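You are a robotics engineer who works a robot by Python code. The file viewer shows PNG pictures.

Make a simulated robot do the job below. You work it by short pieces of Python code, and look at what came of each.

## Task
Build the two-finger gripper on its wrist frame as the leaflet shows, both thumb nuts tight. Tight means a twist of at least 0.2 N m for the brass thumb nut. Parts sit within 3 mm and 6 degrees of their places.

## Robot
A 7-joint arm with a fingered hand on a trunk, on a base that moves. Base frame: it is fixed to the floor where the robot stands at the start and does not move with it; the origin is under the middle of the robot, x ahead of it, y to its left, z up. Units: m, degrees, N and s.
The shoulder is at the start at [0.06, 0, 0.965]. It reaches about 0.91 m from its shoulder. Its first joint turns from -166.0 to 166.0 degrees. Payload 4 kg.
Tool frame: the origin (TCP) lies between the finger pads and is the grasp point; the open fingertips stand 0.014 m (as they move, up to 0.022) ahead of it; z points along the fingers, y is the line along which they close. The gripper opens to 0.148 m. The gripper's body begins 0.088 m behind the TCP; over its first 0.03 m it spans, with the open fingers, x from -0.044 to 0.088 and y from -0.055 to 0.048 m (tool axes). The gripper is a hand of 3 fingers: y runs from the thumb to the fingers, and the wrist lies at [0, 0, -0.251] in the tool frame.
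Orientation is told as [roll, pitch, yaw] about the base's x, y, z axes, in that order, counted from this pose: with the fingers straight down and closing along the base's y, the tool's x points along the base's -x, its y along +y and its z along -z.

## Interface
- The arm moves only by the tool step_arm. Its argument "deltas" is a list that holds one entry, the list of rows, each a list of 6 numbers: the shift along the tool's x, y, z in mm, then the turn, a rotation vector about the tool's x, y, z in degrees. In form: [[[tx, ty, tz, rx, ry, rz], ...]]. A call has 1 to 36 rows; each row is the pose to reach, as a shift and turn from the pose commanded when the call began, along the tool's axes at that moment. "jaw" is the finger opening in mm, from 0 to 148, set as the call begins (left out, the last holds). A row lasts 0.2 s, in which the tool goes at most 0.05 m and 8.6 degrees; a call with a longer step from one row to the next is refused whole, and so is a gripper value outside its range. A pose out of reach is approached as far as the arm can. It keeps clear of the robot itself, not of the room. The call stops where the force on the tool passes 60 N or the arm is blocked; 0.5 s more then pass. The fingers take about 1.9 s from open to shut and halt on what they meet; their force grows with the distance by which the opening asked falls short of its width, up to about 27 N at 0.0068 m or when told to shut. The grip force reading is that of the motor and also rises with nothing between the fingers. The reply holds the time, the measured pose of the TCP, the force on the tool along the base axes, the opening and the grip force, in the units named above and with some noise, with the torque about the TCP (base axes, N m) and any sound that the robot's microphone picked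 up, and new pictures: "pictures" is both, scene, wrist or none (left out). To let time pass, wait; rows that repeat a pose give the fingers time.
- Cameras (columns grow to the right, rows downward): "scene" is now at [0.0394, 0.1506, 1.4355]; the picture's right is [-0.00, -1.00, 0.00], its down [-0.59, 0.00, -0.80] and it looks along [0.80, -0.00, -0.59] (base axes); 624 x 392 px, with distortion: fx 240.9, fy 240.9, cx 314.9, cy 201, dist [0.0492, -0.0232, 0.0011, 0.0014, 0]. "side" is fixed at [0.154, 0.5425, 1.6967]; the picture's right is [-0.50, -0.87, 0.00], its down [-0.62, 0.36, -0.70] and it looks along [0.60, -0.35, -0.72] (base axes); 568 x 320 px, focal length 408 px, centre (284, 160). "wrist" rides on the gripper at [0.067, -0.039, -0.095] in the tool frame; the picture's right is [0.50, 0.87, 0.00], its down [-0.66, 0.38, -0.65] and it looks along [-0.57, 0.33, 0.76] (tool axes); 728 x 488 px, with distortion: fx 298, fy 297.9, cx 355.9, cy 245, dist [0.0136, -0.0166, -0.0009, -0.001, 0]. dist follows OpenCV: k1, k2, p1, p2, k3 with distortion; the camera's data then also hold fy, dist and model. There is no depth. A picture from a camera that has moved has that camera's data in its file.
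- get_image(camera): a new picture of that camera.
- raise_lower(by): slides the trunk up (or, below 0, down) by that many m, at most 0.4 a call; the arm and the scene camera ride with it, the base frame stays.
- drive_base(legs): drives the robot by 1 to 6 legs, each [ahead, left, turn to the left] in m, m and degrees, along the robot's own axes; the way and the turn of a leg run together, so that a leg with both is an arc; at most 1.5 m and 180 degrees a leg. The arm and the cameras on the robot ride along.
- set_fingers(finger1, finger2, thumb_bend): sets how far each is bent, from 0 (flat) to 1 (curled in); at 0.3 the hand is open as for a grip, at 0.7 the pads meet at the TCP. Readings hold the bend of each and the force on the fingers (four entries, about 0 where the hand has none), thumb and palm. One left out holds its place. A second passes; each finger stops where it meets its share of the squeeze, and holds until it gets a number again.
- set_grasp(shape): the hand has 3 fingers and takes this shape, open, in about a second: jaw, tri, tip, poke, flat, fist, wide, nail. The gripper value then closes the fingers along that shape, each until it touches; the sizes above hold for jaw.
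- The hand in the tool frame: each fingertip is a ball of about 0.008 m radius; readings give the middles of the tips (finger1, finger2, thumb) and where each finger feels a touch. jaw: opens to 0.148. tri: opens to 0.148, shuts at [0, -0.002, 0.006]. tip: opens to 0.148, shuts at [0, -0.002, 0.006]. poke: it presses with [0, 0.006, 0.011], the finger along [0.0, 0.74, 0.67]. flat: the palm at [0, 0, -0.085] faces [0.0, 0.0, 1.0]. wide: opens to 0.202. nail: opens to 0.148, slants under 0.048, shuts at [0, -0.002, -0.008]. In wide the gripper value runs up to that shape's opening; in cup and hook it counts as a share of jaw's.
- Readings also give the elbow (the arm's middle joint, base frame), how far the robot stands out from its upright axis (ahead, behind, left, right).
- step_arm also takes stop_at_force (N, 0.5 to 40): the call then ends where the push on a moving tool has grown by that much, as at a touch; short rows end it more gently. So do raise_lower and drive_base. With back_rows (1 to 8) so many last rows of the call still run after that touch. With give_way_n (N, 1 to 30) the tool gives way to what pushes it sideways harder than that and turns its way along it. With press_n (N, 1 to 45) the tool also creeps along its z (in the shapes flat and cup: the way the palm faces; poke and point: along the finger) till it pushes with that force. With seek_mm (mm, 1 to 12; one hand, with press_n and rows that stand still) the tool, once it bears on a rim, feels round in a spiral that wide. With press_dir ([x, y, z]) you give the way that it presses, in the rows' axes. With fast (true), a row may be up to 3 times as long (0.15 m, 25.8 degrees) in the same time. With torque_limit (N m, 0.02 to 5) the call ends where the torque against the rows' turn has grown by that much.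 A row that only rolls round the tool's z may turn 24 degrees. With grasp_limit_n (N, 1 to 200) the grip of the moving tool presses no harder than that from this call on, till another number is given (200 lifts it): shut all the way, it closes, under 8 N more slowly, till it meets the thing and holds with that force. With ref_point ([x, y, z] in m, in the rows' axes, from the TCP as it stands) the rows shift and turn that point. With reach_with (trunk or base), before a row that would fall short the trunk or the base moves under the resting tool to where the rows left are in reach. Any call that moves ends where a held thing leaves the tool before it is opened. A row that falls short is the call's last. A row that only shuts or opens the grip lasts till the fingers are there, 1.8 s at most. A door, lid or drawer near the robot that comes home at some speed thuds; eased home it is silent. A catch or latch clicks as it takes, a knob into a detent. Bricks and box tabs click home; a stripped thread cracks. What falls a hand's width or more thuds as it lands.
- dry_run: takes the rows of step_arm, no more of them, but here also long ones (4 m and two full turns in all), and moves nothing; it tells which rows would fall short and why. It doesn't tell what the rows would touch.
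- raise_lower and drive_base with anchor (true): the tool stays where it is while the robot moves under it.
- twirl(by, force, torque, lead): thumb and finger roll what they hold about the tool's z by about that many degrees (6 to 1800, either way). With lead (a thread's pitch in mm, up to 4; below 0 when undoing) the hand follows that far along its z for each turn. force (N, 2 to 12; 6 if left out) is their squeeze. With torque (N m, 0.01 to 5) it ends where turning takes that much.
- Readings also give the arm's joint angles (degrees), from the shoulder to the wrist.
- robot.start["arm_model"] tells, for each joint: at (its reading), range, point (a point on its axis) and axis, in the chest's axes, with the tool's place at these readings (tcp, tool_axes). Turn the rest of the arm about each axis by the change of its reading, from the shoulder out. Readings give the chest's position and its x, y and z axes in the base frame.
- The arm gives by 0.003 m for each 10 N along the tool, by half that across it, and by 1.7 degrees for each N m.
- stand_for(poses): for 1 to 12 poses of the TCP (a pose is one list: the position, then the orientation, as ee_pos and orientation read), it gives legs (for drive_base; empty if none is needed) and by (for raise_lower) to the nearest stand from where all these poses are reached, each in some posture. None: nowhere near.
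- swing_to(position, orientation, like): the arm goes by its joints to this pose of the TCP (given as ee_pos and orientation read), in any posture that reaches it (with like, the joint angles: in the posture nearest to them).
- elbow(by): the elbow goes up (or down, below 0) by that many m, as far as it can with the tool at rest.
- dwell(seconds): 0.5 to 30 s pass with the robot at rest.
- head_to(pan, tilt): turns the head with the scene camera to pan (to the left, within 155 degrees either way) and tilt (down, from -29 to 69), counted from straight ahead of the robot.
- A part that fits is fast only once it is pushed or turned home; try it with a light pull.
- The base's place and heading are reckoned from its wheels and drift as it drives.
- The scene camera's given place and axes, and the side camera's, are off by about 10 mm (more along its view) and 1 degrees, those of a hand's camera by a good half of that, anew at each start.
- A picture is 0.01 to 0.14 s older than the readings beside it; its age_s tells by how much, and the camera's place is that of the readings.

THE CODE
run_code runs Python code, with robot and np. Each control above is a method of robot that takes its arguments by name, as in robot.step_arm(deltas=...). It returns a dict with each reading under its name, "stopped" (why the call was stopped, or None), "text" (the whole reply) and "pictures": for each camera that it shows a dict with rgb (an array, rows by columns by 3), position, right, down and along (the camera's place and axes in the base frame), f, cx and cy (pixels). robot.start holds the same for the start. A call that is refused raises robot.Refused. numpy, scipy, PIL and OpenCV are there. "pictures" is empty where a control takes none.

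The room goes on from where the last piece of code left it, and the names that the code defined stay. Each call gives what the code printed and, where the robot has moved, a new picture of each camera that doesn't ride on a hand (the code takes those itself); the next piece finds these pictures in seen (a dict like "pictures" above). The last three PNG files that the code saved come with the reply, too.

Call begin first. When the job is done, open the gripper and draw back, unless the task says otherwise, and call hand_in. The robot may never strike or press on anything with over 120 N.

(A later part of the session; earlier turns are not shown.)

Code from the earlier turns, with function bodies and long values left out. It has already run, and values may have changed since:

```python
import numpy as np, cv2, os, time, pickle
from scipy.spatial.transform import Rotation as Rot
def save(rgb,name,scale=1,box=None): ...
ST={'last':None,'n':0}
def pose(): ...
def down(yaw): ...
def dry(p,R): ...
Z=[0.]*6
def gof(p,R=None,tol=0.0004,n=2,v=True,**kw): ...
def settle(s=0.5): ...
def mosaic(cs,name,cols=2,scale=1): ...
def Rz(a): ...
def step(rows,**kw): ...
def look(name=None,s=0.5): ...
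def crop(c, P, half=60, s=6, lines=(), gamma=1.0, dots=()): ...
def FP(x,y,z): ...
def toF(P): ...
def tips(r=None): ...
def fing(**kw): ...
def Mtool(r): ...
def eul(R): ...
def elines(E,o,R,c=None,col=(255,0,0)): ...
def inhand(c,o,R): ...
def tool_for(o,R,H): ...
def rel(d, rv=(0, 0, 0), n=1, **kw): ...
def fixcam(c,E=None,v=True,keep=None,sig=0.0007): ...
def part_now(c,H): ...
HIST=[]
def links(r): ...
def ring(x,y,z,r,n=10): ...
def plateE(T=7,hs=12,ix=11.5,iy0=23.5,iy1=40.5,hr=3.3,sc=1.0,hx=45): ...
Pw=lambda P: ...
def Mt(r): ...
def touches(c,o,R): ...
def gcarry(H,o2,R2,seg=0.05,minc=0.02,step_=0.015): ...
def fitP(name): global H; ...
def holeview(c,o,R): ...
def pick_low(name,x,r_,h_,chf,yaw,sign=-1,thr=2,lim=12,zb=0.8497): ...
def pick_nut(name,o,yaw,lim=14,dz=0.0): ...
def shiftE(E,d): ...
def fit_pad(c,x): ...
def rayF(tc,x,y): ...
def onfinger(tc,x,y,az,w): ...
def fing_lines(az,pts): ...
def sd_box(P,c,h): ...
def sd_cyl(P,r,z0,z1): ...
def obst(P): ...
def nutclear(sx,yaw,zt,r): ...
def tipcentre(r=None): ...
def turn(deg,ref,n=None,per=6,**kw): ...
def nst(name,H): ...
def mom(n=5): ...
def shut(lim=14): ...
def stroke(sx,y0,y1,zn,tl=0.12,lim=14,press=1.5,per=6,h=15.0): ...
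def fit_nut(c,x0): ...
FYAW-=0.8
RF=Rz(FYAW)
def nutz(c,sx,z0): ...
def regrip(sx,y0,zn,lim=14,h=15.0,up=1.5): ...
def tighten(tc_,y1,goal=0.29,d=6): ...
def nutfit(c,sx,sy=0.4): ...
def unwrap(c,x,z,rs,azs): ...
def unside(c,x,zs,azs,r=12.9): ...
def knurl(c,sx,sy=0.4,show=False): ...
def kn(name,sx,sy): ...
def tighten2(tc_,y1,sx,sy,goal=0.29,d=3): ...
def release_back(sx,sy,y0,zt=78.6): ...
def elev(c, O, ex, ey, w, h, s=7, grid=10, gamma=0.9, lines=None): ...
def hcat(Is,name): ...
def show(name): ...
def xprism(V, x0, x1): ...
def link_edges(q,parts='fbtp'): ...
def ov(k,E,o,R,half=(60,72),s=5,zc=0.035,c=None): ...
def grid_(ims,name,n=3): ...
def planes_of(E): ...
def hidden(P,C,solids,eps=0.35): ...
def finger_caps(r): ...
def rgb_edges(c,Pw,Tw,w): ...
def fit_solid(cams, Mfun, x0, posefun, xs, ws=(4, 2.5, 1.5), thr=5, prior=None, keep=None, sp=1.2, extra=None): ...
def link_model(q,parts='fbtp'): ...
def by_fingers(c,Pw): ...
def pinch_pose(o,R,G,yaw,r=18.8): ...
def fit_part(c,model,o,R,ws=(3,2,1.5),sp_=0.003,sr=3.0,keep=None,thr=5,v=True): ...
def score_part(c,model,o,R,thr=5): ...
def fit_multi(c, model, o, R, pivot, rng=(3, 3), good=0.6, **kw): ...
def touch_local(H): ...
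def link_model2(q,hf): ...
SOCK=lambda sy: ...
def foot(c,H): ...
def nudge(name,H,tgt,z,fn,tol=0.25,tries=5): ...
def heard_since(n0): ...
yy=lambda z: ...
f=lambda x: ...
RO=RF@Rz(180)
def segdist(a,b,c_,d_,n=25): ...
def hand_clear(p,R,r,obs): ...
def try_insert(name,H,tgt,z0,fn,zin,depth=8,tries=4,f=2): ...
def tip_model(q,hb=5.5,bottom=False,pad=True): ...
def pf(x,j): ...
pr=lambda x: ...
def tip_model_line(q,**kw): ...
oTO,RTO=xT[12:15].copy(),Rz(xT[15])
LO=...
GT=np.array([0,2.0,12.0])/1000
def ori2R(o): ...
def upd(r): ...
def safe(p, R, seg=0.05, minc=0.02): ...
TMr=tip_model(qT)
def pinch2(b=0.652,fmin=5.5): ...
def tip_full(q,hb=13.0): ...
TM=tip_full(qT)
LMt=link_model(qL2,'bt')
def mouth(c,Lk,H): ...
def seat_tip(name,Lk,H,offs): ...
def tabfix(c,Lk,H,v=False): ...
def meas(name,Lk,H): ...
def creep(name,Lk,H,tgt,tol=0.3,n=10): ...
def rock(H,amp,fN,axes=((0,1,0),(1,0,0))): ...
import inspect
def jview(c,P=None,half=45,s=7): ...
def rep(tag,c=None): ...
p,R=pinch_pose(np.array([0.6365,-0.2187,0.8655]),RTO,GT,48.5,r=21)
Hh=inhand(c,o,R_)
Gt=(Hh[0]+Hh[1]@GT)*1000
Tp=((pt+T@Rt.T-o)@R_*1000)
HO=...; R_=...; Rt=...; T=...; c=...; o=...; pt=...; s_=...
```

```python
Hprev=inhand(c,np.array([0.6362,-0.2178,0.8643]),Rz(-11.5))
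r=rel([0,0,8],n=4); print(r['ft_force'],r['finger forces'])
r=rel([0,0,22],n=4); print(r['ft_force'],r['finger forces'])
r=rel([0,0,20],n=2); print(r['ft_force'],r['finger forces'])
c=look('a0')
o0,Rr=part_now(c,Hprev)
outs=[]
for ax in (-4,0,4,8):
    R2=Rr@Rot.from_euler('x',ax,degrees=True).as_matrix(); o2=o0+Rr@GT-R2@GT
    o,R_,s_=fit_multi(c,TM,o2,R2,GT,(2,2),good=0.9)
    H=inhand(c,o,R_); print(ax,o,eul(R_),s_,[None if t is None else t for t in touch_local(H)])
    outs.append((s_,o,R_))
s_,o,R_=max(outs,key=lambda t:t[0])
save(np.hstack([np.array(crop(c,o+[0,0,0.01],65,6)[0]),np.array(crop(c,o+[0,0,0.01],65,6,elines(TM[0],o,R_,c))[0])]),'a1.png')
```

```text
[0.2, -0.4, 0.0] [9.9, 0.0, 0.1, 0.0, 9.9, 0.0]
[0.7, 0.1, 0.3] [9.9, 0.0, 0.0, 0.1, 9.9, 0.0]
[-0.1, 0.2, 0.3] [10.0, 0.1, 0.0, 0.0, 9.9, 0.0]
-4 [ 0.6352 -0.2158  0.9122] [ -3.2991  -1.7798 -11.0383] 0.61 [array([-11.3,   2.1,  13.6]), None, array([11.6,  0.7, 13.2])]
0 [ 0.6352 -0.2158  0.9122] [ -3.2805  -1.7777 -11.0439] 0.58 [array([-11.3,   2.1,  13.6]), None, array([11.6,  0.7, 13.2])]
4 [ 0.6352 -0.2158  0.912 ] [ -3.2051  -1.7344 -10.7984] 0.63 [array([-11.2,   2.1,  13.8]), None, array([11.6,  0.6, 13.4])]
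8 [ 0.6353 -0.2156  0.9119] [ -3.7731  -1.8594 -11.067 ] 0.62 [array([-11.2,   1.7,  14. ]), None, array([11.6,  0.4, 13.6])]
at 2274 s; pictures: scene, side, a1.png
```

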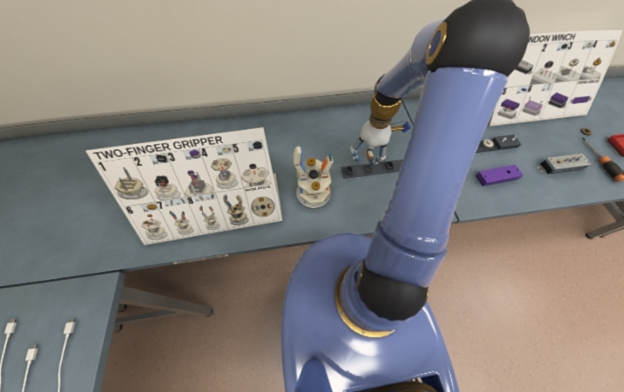

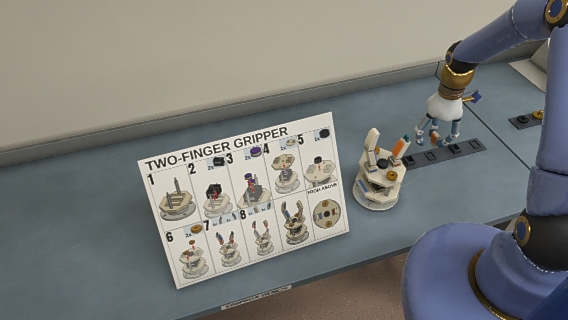

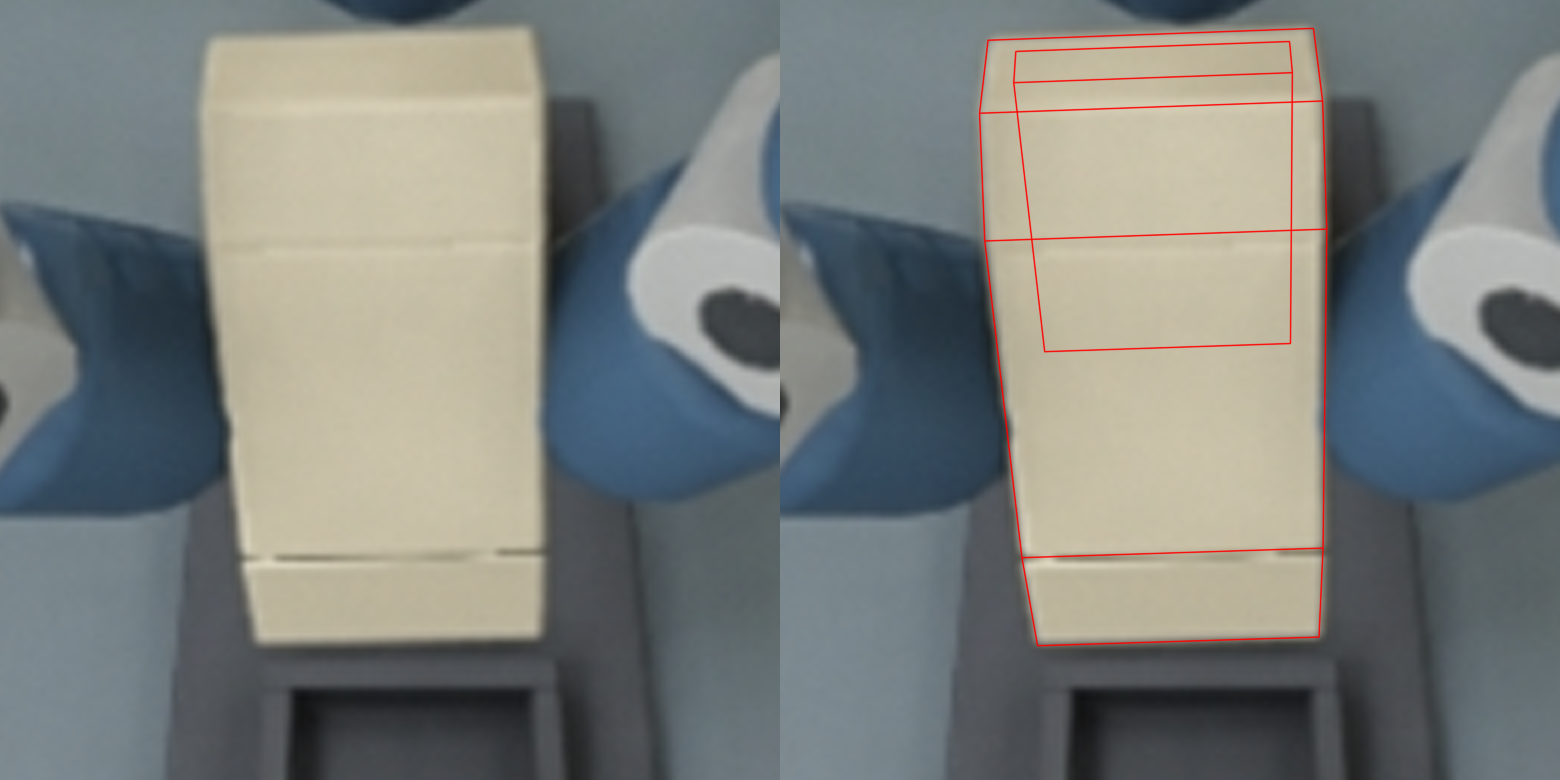

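```python
HO=inhand(c,o,R_)
LO=(LO[0],RO)
BLUE2=[((0,32,80),(0,47,133),13.5),((0,47,133),(0,47,152),13.5),((0,45,155),(0,39,182),13)]
tab=LO[0]+LO[1]@np.array([0,14.9,71.0])/1000; print('tab top',toF(tab))
for z in (200,180,166,158,153):
    p,R=tool_for(FP(0.2,-47,z),RF,HO); print(z,toF(p).round(1),hand_clear(p,R,(19,33,19),BLUE2) if False else hand_clear(p,R,33,BLUE2),dry(p,R)[:40])
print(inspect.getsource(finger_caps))
```

```text
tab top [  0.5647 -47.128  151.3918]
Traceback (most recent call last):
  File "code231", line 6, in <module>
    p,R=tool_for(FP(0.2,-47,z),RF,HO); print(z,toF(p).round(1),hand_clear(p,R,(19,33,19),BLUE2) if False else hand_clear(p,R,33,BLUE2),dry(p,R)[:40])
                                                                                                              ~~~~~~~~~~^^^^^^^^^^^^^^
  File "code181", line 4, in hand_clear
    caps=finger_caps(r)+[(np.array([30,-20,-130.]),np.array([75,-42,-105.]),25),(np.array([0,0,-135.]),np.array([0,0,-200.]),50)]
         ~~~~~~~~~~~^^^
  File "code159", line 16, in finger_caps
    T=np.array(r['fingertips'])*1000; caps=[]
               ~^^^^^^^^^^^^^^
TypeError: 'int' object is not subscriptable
at 2274 s; pictures: none, as the robot has not moved
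```

```python
for z in (230,200,180,166,158,153):
    p,R=tool_for(FP(0.2,-47,z),RF,HO); print(z,toF(p).round(1),hand_clear(p,R,ST['last'],BLUE2),dry(p,R)[:60])
print(eul(tool_for(FP(0.2,-47,200),RF,HO)[1]))
```

```text
230 [  2.5 -37.6 251.1] [ 82. 100. 130.  54.  61.  89.  81. 101. 130. 193. 158.] every row is in reach
fingertips at the last pose, as now be
200 [  2.5 -37.6 221.1] [ 68.  84. 111.  32.  34.  60.  68.  84. 111. 168. 131.] every row is in reach
fingertips at the last pose, as now be
180 [  2.5 -37.6 201.1] [ 63.  78. 100.  19.  18.  41.  63.  76. 101. 152. 113.] every row is in reach
fingertips at the last pose, as now be
166 [  2.5 -37.6 187.1] [ 62.  75.  94.  11.   9.  28.  62.  73.  96. 141. 101.] every row is in reach
fingertips at the last pose, as now be
158 [  2.5 -37.6 179.1] [ 63.  74.  91.   7.   6.  21.  63.  72.  93. 135.  94.] every row is in reach
fingertips at the last pose, as now be
153 [  2.5 -37.6 174.1] [ 64.  74.  90.   6.   5.  16.  64.  71.  92. 132.  90.] every row is in reach
fingertips at the last pose, as now be
[ 176.6751    2.1496 -133.2798]
at 2274 s; pictures: scene, side
```

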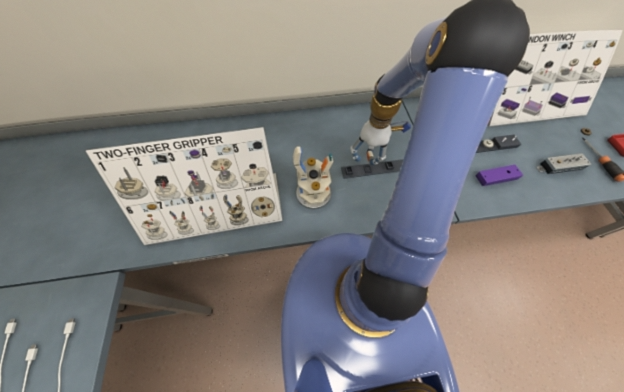

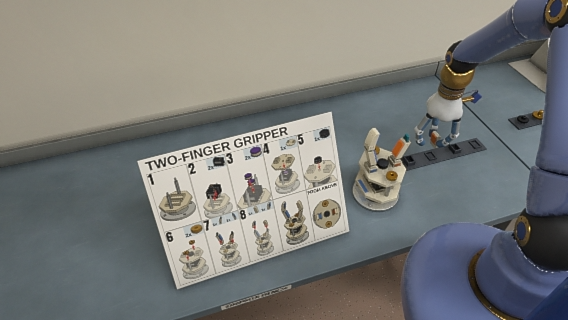

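```python
oN,RN=part_now({'tool':pose()},HO)
f=toF(oN)
gcarry(HO,FP(f[0]-15,f[1]+25,100),RN)
gcarry(HO,FP(35,-140,205),RF)
gcarry(HO,FP(0.4,-47,205),RF)
settle(0.5)
c=look('a0'); o0,Rr=part_now(c,HO)
o,R_,s_=fit_multi(c,TM,o0,Rr,GT,(2,2),good=0.9); print(toF(o),eul(RF.T@R_),s_,toF(o0),eul(RF.T@Rr))
mosaic([c],'a0.png',cols=1,scale=2)
```

```text
[ 0.653 -0.054  1.019] clear 0.224 g1 [26.0, 22.6, 14.4, 108.0, -6.8, 50.2, -157.6] [9.9, 0.1, 0.0, 0.0, 9.9, 0.0]
   [ 0.636 -0.012  1.123] clear 0.194 g1 [25.9, 12.1, 17.3, 102.7, -0.3, 67.5, -156.1] [9.9, 0.0, 0.0, 0.0, 9.9, 0.1]
   [0.602 0.08  1.124] clear 0.12 g1 [18.7, 6.0, 22.2, 110.5, 1.5, 65.6, -144.8] [10.0, 0.1, 0.1, 0.1, 9.9, 0.0]
[ -0.5943 -47.849  203.5947] [-1.1297  0.1337 -0.096 ] 0.59 [ -0.4022 -48.3095 204.1889] [0.075  0.212  0.1671]
at 2283 s; pictures: scene, side, a0.png
```

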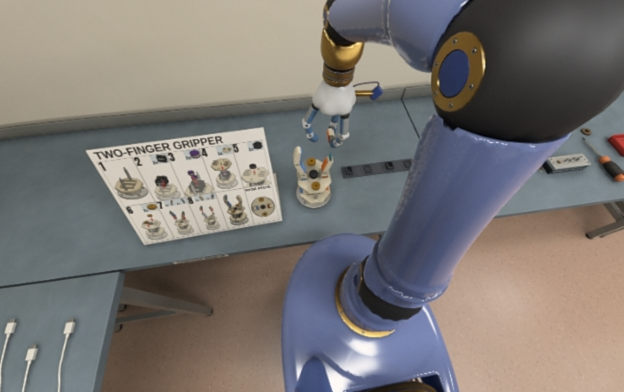

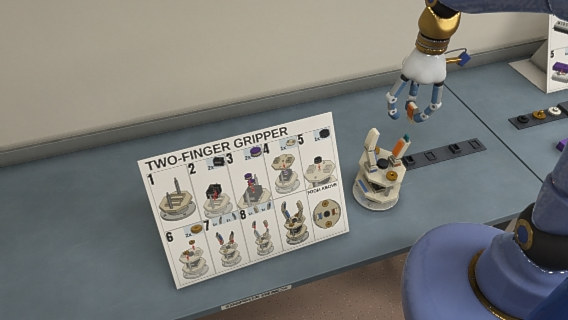

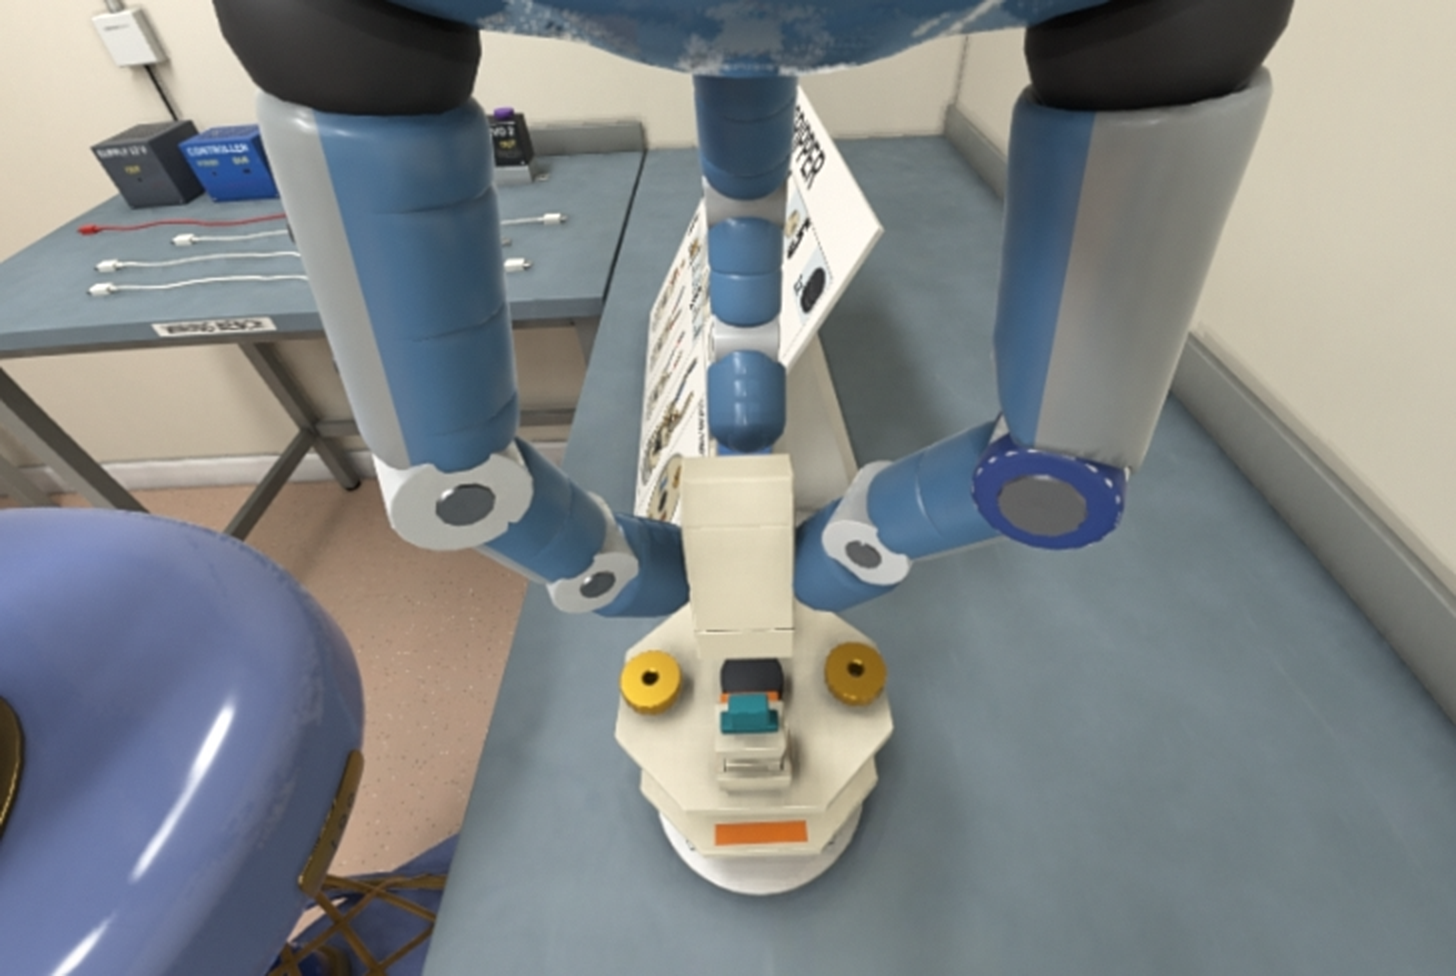

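```python
gcarry(HO,FP(0.6,-46.5,182),RF)
c,e=meas('a0',LO,HO)
rel(RF@np.array([-e[0],0.7-e[1],7-e[2]]),n=3,stop_at_force=3)
c,e=creep('a0',LO,HO,(0,0.7,6))
o0,Rr=part_now(c,HO)
L_=elines(TM[0],o0,Rr,c)+elines(LMt,LO[0],LO[1],c,col=(0,255,0)) if False else elines(TM[0],o0,Rr,c)
try: L_=L_+elines(LMt[0],LO[0],LO[1],c,col=(0,255,0))
except Exception as ex: print(ex)
P=FP(0,-47,158)
save(np.hstack([np.array(crop(c,P,65,6)[0]),np.array(crop(c,P,65,6,L_)[0])]),'a1.png')
```

```text
[0.601 0.081 1.1  ] clear 0.111 g1 [18.3, 7.1, 22.2, 113.4, 1.1, 61.0, -143.8] [9.9, 0.1, 0.1, 0.0, 9.9, 0.0]
  tabfix [-0.87 -1.64] 61 83 0.151 [-0.43  1.92 17.05] [0.18, 0.09, -0.38]
  tabfix [-1.04 -1.59] 38 56 0.263 [ 0.84 -0.53  6.21] [-0.31, -0.25, 0.25]
  tabfix [ 0.2  -0.79] 28 64 0.238 [-1.68  0.19  5.98] [0.11, 0.05, -0.43]
  tabfix [ 0.22 -0.78] 30 64 0.236 [-1.7   0.18  6.  ] [0.03, 0.08, -0.3]
  tabfix [-1.27 -1.33] 37 64 0.296 [1.5  0.82 6.16] [0.08, -0.02, 0.31]
  tabfix [-0.68 -0.66] 53 68 0.26 [0.42 0.17 6.49] [0.1, 0.28, -0.13]
  tabfix [-0.79 -0.65] 50 68 0.239 [0.54 0.15 6.49] [-0.19, -0.19, -0.46]
  tabfix [ 0.38 -0.73] 26 55 0.13 [-2.45  1.95  7.14] [-0.13, 0.48, -0.21]
  tabfix [-1.24 -1.34] 30 67 0.142 [0.53 1.09 5.88] [0.06, -0.22, -0.03]
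  tabfix [ 0.52 -0.68] 32 68 0.275 [-2.24  0.58  6.18] [-0.18, 0.49, -0.29]
  tabfix [ 0.55 -0.59] 29 66 0.291 [-1.76  0.29  5.94] [0.01, 0.09, -0.24]
  tabfix [-0.79 -1.58] 40 64 0.204 [1.17 0.74 6.4 ] [0.13, -0.26, -0.04]
at 2297 s; pictures: scene, side, a1.png
```

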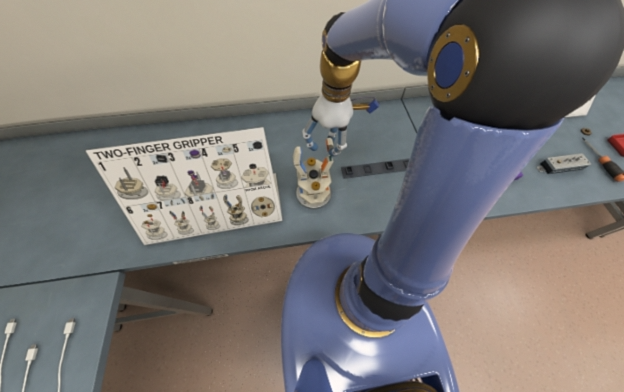

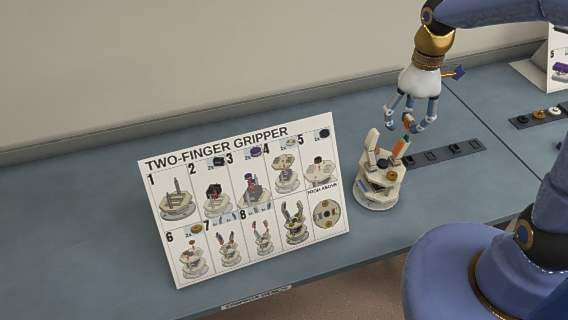

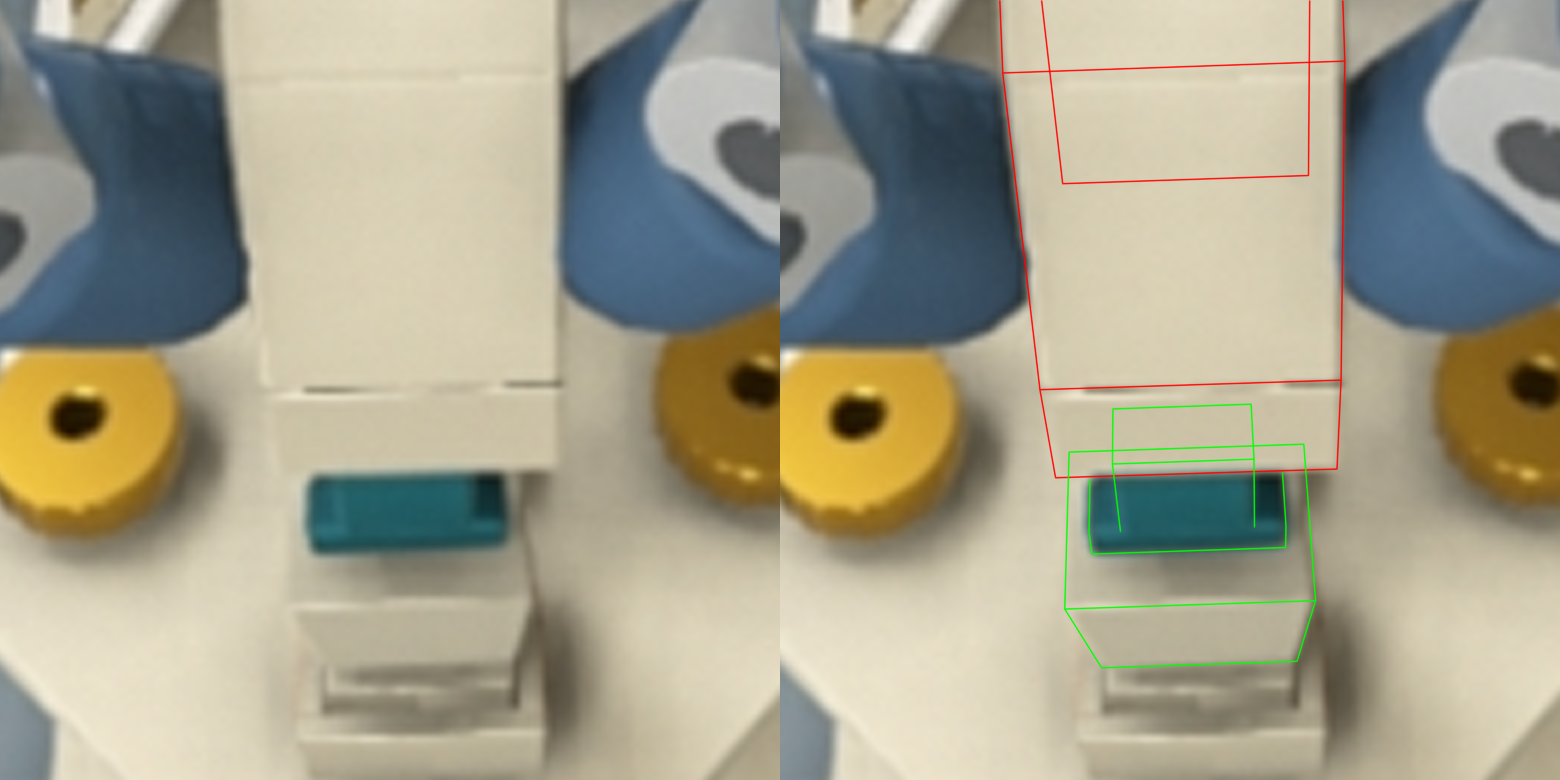

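```python
rel(RF@np.array([-3.3,0,-2]),n=2,stop_at_force=3); c,e=meas('a0',LO,HO)
rel(RF@np.array([1.4,0,-2]),n=2,stop_at_force=3); c,e=meas('a0',LO,HO)
```

```text
tabfix [-0.08 -1.01] 35 66 0.21 [-3.55  0.93  4.2 ] [-0.46, -0.04, -0.2]
  tabfix [-0.92 -1.3 ] 40 56 0.238 [-0.72  1.13  2.13] [-0.05, 0.03, -0.2]
at 2299 s; pictures: scene, side
```

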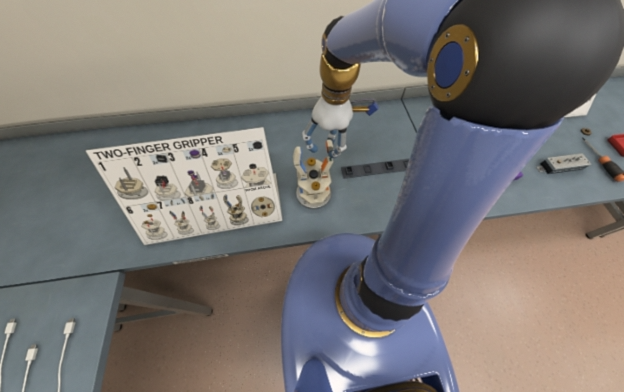

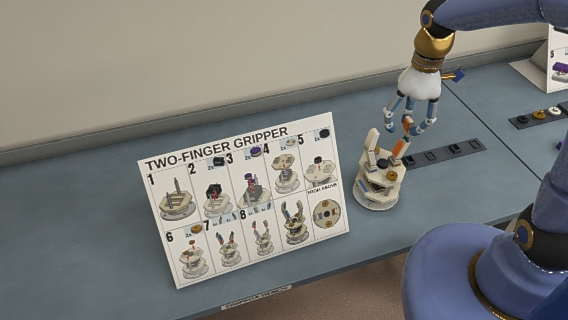

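```python
n0=len(HIST)
rel(RF@np.array([0.5,-0.2,-2]),n=2,stop_at_force=2); c,e=meas('a0',LO,HO)
for i in range(4):
    dx=float(np.clip(-e[0]*0.6,0,0.4))
    r=rel(RF@np.array([dx,0,-2]),n=3,stop_at_force=2); c,e=meas('a0',LO,HO); print('   ',r['stopped'] is not None,ST['last']['finger forces'])
    if r['stopped'] or abs(ST['last']['mean force'][2])>1.5: break
o0,Rr=part_now(c,HO)
L_=elines(TM[0],o0,Rr,c)+elines(LMt[0],LO[0],LO[1],c,col=(0,255,0))
P=FP(0,-47,158)
save(np.hstack([np.array(crop(c,P,65,6)[0]),np.array(crop(c,P,65,6,L_)[0])]),'a1.png')
```

```text
tabfix [-0.56 -1.31] 35 46 0.206 [ 0.05 -0.18 -0.33] [0.07, 0.05, -0.39]
  tabfix [-1.02 -1.17] 26 31 0.118 [ 0.33 -0.05 -1.82] [0.03, 0.0, 0.31]
    False [9.9, 0.1, 0.1, 0.1, 9.9, 0.0]
  tabfix [-1.46 -1.19] 27 31 0.106 [ 0.34 -0.13 -2.87] [0.08, 0.07, -0.31]
    False [10.0, 0.1, 0.1, 0.0, 9.9, 0.1]
  tabfix [-1.2 -0.1] 26 31 0.123 [-0.46  0.37 -5.42] [0.25, 0.0, 1.27]
    False [10.1, 0.1, 0.0, 0.1, 10.2, 0.0]
  tabfix [-0.74 -0.93] 25 29 0.174 [-0.31  0.82 -7.51] [-0.53, 0.45, 0.95]
    True [10.3, 0.1, 0.0, 0.0, 9.9, 0.0]
at 2307 s; pictures: scene, side, a1.png
```

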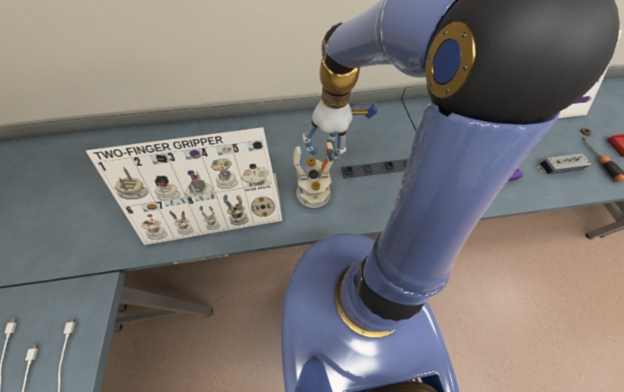

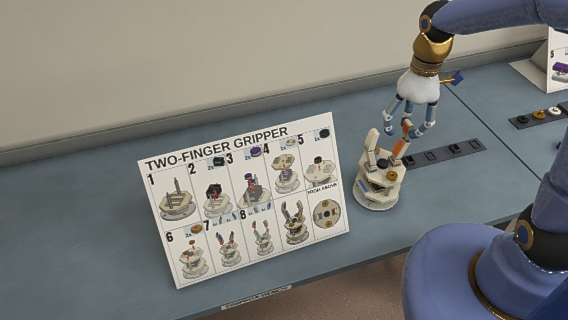

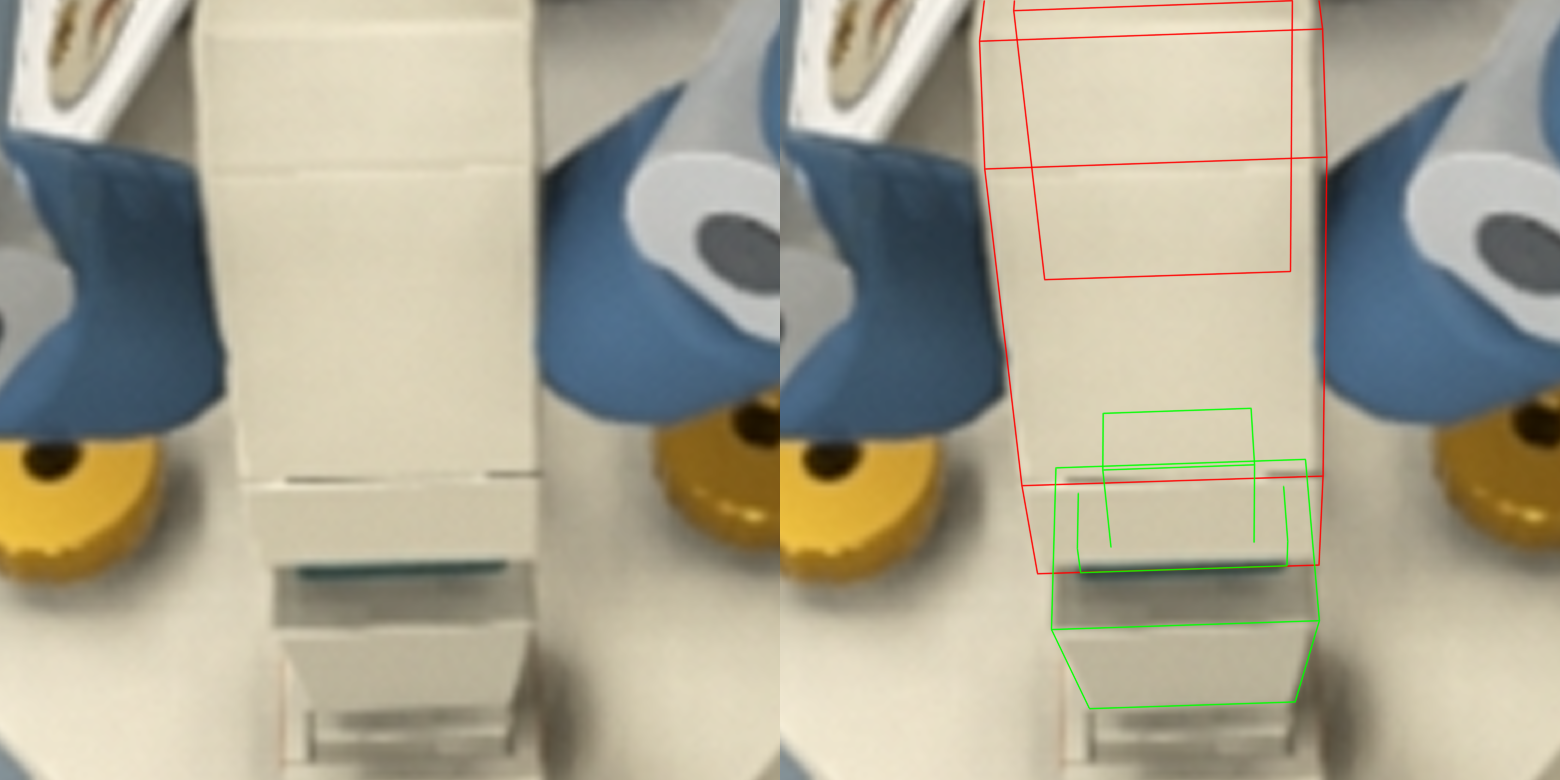

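```python
step([Z]*6,press_n=3.5); c,e=meas('a0',LO,HO); print(ST['last']['finger forces'])
step([Z]*6,press_n=1); c,e=meas('a0',LO,HO); print(ST['last']['finger forces'])
o0,Rr=part_now(c,HO)
o,R_,s_=fit_multi(c,TM,o0,Rr,GT,(2,2),good=0.9); print(toF(o),eul(RF.T@R_),s_,toF(o0),eul(RF.T@Rr))
```

```text
tabfix [-0.62 -0.89] 24 29 0.161 [-0.31  0.87 -7.71] [0.02, 0.06, 2.4]
[10.2, 0.0, 0.0, 0.0, 10.2, 0.1]
  tabfix [-0.71 -0.72] 26 29 0.111 [-0.37  0.93 -7.56] [-0.01, -0.14, 0.98]
[10.2, 0.0, 0.0, 0.0, 10.1, 0.1]
[ -0.0812 -45.1021 156.0669] [-1.5893 -1.2713 -1.2952] 0.63 [  0.1215 -46.1823 156.8271] [-0.0741 -0.3305 -0.3062]
at 2310 s; pictures: scene, side
```

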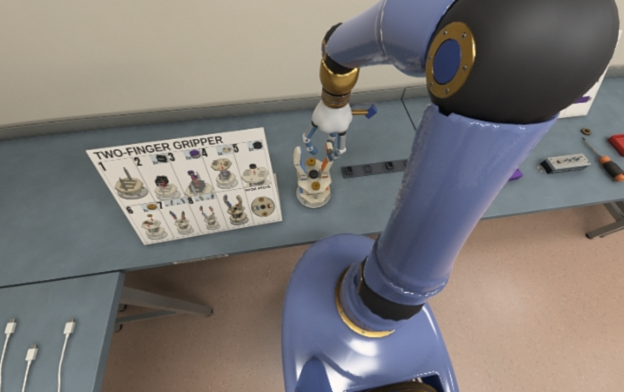

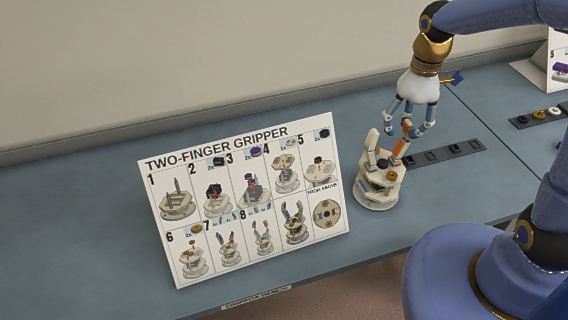

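```python
fing(finger1=0.61,thumb_bend=0.61)
fing(finger1=0.57,thumb_bend=0.57)
cA=look('a1')
r=rel([0,0,55],n=6,stop_at_force=4); print(r['stopped'],toF(np.array(r['ee_pos'])))
cB=look('a2')
for cc in (cA,cB):
    cc=fixcam(cc)
    o,R_,s_=fit_multi(cc,TM,FP(0.3,-46.8,157.3),RF,np.array([0,0,-0.01]),(3,2),good=0.9); print(toF(o).round(2),eul(RF.T@R_).round(1),s_,'top',toF(o+R_@np.array([0,7.8,33.9])/1000).round(2))
mosaic([cA,cB],'a0.png')
```

```text
{'finger1': 0.61, 'thumb_bend': 0.61} [0.61, 0.56, 0.6] (r23.7 a33 z6.1) (r33.0 a149 z6.4) (r25.3 a-90 z6.0) [0.1, 0.0, 0.0, 0.1, 0.0, 0.1] 0.0282 0.0 None
{'finger1': 0.57, 'thumb_bend': 0.57} [0.56, 0.56, 0.56] (r33.1 a30 z5.5) (r33.0 a149 z6.4) (r33.6 a-91 z6.5) [0.1, 0.1, 0.0, 0.0, 0.0, 0.0] 0.0433 0.0 None
None [  2.0501 -35.2516 233.877 ]
  fixcam [ 0.61 -0.1   1.02] 128 0.101
[ -0.13 -46.12 157.05] [ 0.6 -0.2 -1.8] 0.62 top [ -0.01 -38.7  191.03]
  fixcam [ 1.    3.47 -4.38] 179 0.296
[ -0.72 -44.92 150.78] [-3.7  0.2 -0.8] 0.58 top [ -0.48 -34.93 184.1 ]
at 2316 s; pictures: scene, side, a0.png
```

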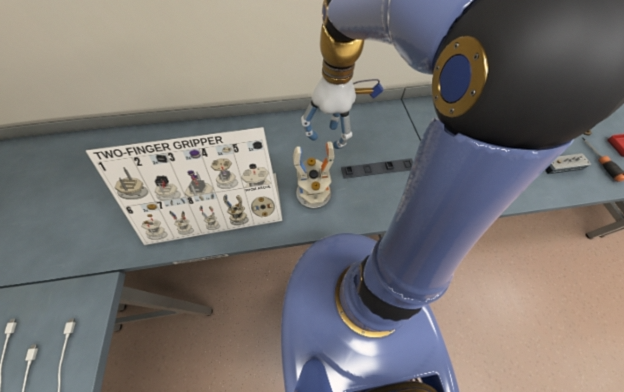

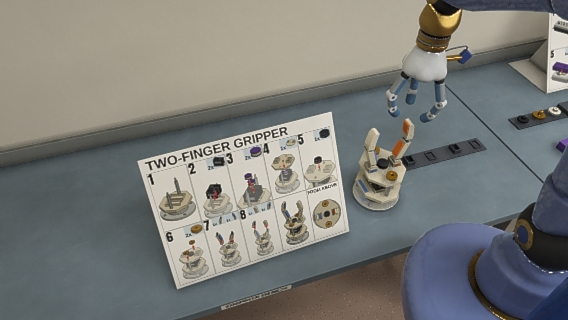

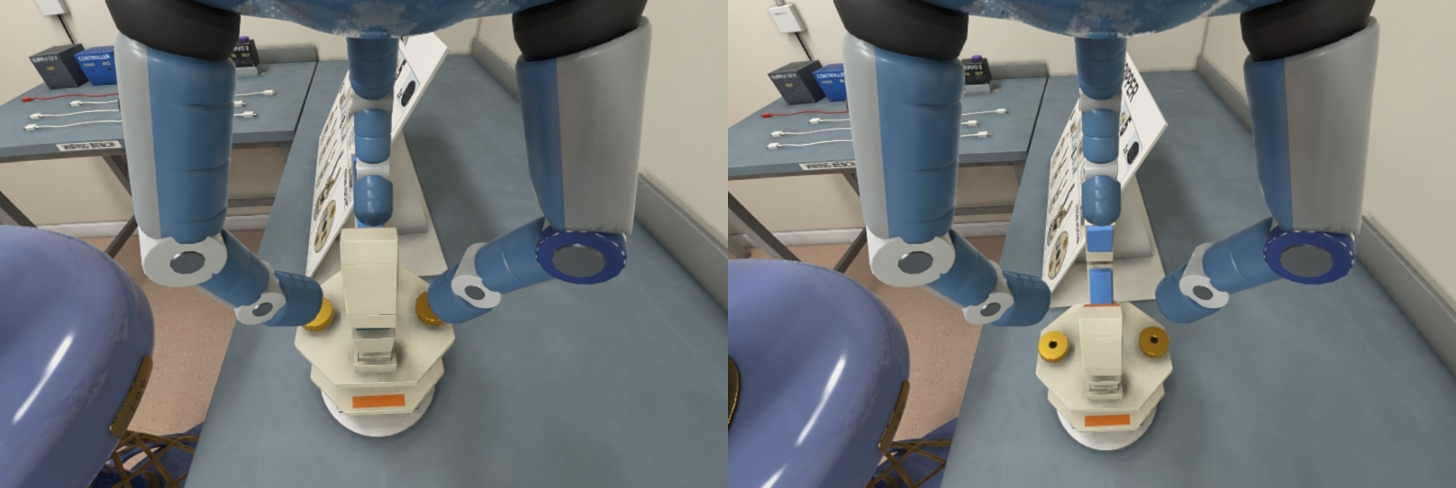

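```python
safe(FP(-40,-30,236),down(0))
safe(FP(-68,-20,232),down(-42))
safe(FP(-68,-20,180),down(-42))
cE=look('a7')
ims=[elev(cE,FP(-11,-47,120),-RF[:,1],np.array([0,0,1.]),50,80,s=12,grid=5)]
hcat(ims,'a2.png')
o,R=fit_part(cE,TM,FP(0,-47,157.5),RF)[:2]
print(toF(o).round(2),eul(RF.T@R).round(1),'top',toF(o+R@np.array([0,7.8,33.9])/1000).round(2))
```

```text
fit d [-0.05 -0.57  1.45] [ 1.89 -1.76  1.33] 86 169 0.106 sd [0.58 0.32 0.54 0.26 0.5  1.16]
[  0.08 -47.57 158.95] [ 2.2 -1.3  1.3] top [ -0.86 -41.1  193.12]
at 2325 s; pictures: scene, side, a2.png
```

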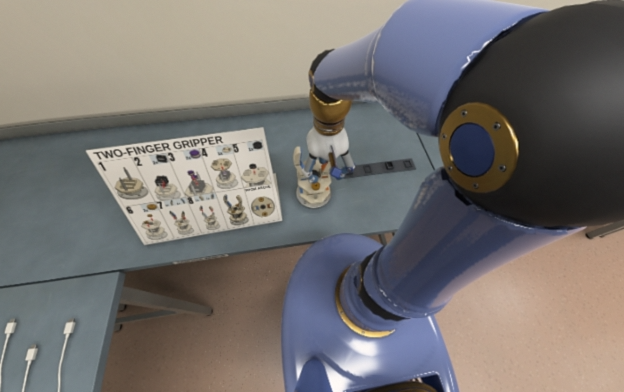

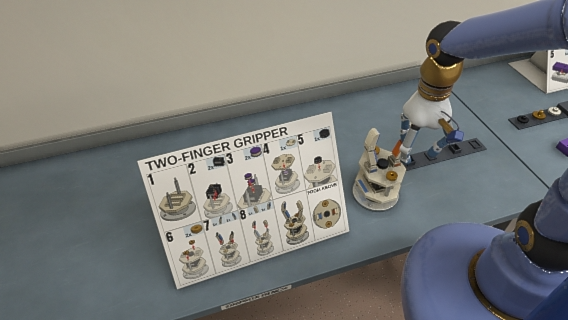

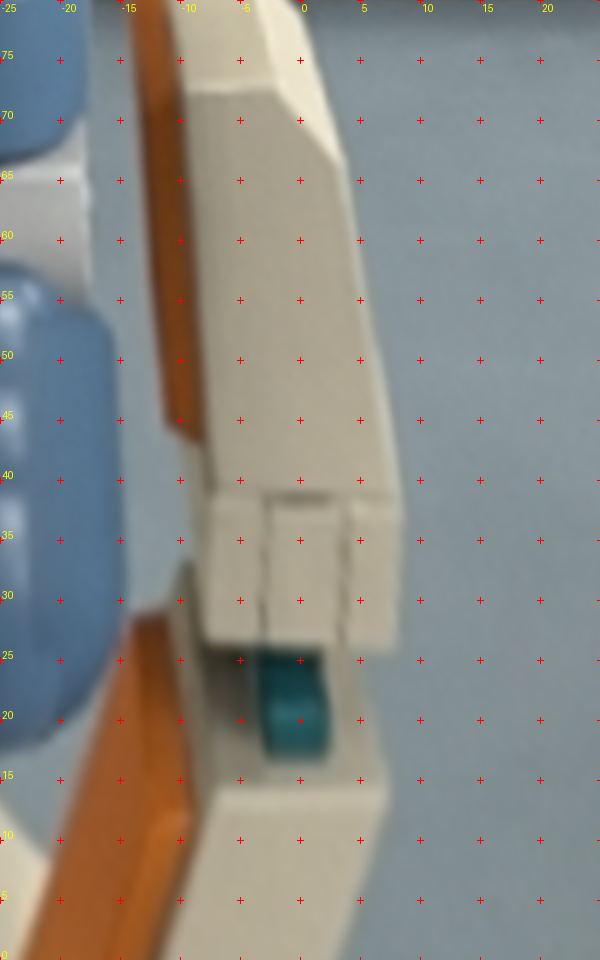

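```python
safe(FP(-68,-20,234),down(-42))
safe(FP(-10,-33,234),down(FYAW-60))
r=step([Z]*3,jaw=0); settle(0.5); print(tips(),ST['last']['finger forces'],ST['last']['shape'])
gof(FP(-0.8,-37.3,216),down(FYAW-60))
c=rep('hover')
mosaic([c],'a0.png',cols=1,scale=2)
```

```text
(r9.9 a24 z6.7) (r13.4 a149 z5.8) (r11.3 a-87 z5.7) [0.0, 0.0, 0.0, 0.0, 0.0, 0.0] tip
gof time_s=2332.1 ee_pos=[0.6024, -0.0327, 1.1128] orientation=[0.0, -0.1, -72.9] ft_force=[-0.7, 0.0, 0.2] moment=[0.0, 0.02, 0.01] grip_width=0.0002 grip_force=20.2 stopped=None
hover [ -1.5 -35.5 215.6] [ -0.  -36.2 215.7] [0.5 0.1 0.3] (r6.9 a44 z6.7) (r6.9 a154 z6.0) (r5.4 a-90 z6.0) [0.0, 0.0, 0.1, 0.1, 0.0, 0.0]
at 2333 s; pictures: scene, side, a0.png
```

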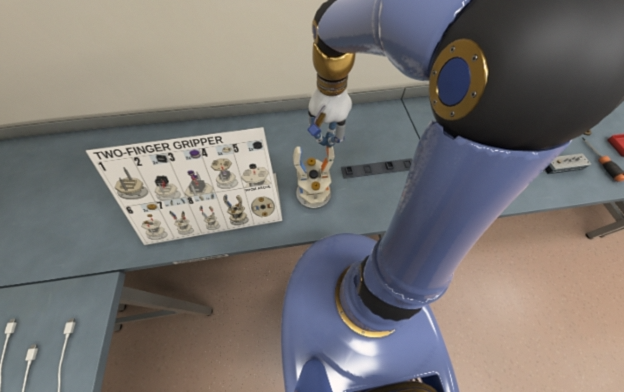

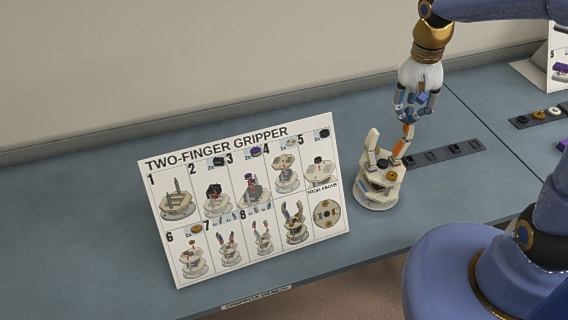

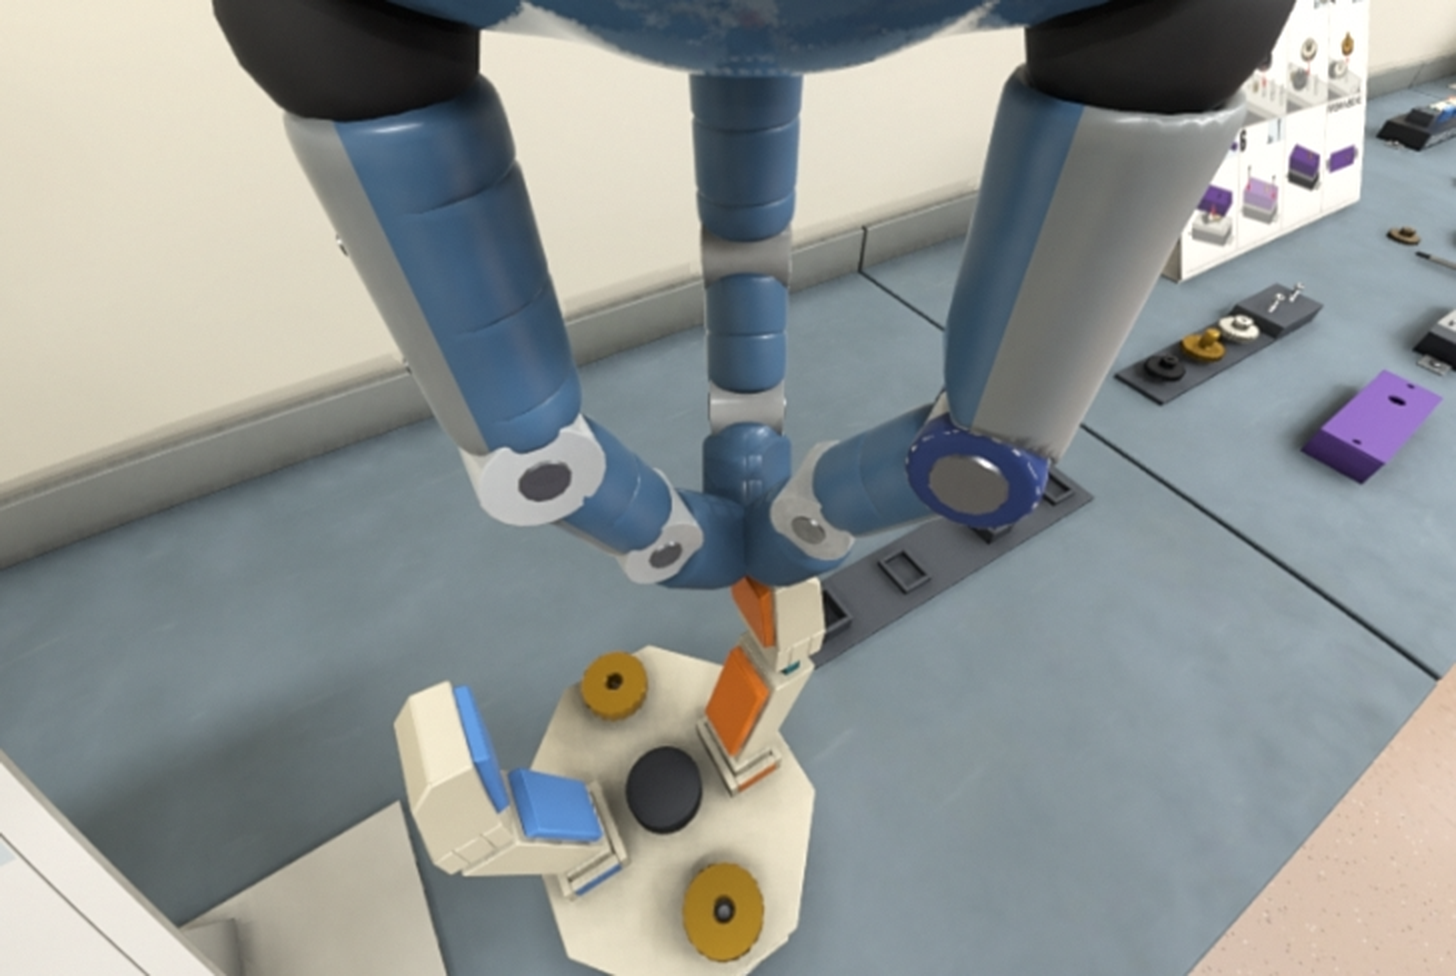

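```python
n0=len(HIST); PO=FP(0,-42,160)
r=rel(RF@np.array([0,-1.5,-3]),n=2,stop_at_force=2)
r=rel([0,0,-11],n=9,stop_at_force=2); print(r['stopped'] is not None)
cs=[rep('touch')]
for fN in (4,7):
    step([Z]*7,press_n=fN); cs.append(rep(f'{fN}N'))
save(np.hstack([np.array(jview(c,PO,45,5)) for c in cs]),'a1.png')
```

```text
True
touch [  0.  -37.1 209.2] [  0.6 -37.3 209.3] [ 0.4  0.4 -0.1] (r6.9 a44 z6.7) (r6.9 a154 z6.0) (r5.4 a-90 z6.0) [0.1, 0.1, 0.1, 0.1, 0.0, 0.0]
4N [  0.8 -37.2 207.4] [  0.3 -37.2 208. ] [-0.   0.1  5. ] (r6.9 a44 z6.7) (r6.9 a154 z6.0) (r5.4 a-90 z6.0) [0.0, 0.0, 0.0, 0.1, 0.0, 0.0]
7N [ -1.  -36.3 206.9] [  0.5 -37.5 206.8] [0.3 0.4 7.9] (r6.9 a44 z6.7) (r6.6 a137 z6.0) (r5.4 a-90 z6.0) [0.0, 0.0, 0.0, 0.0, 0.0, 0.0]
at 2340 s; pictures: scene, side, a1.png
```

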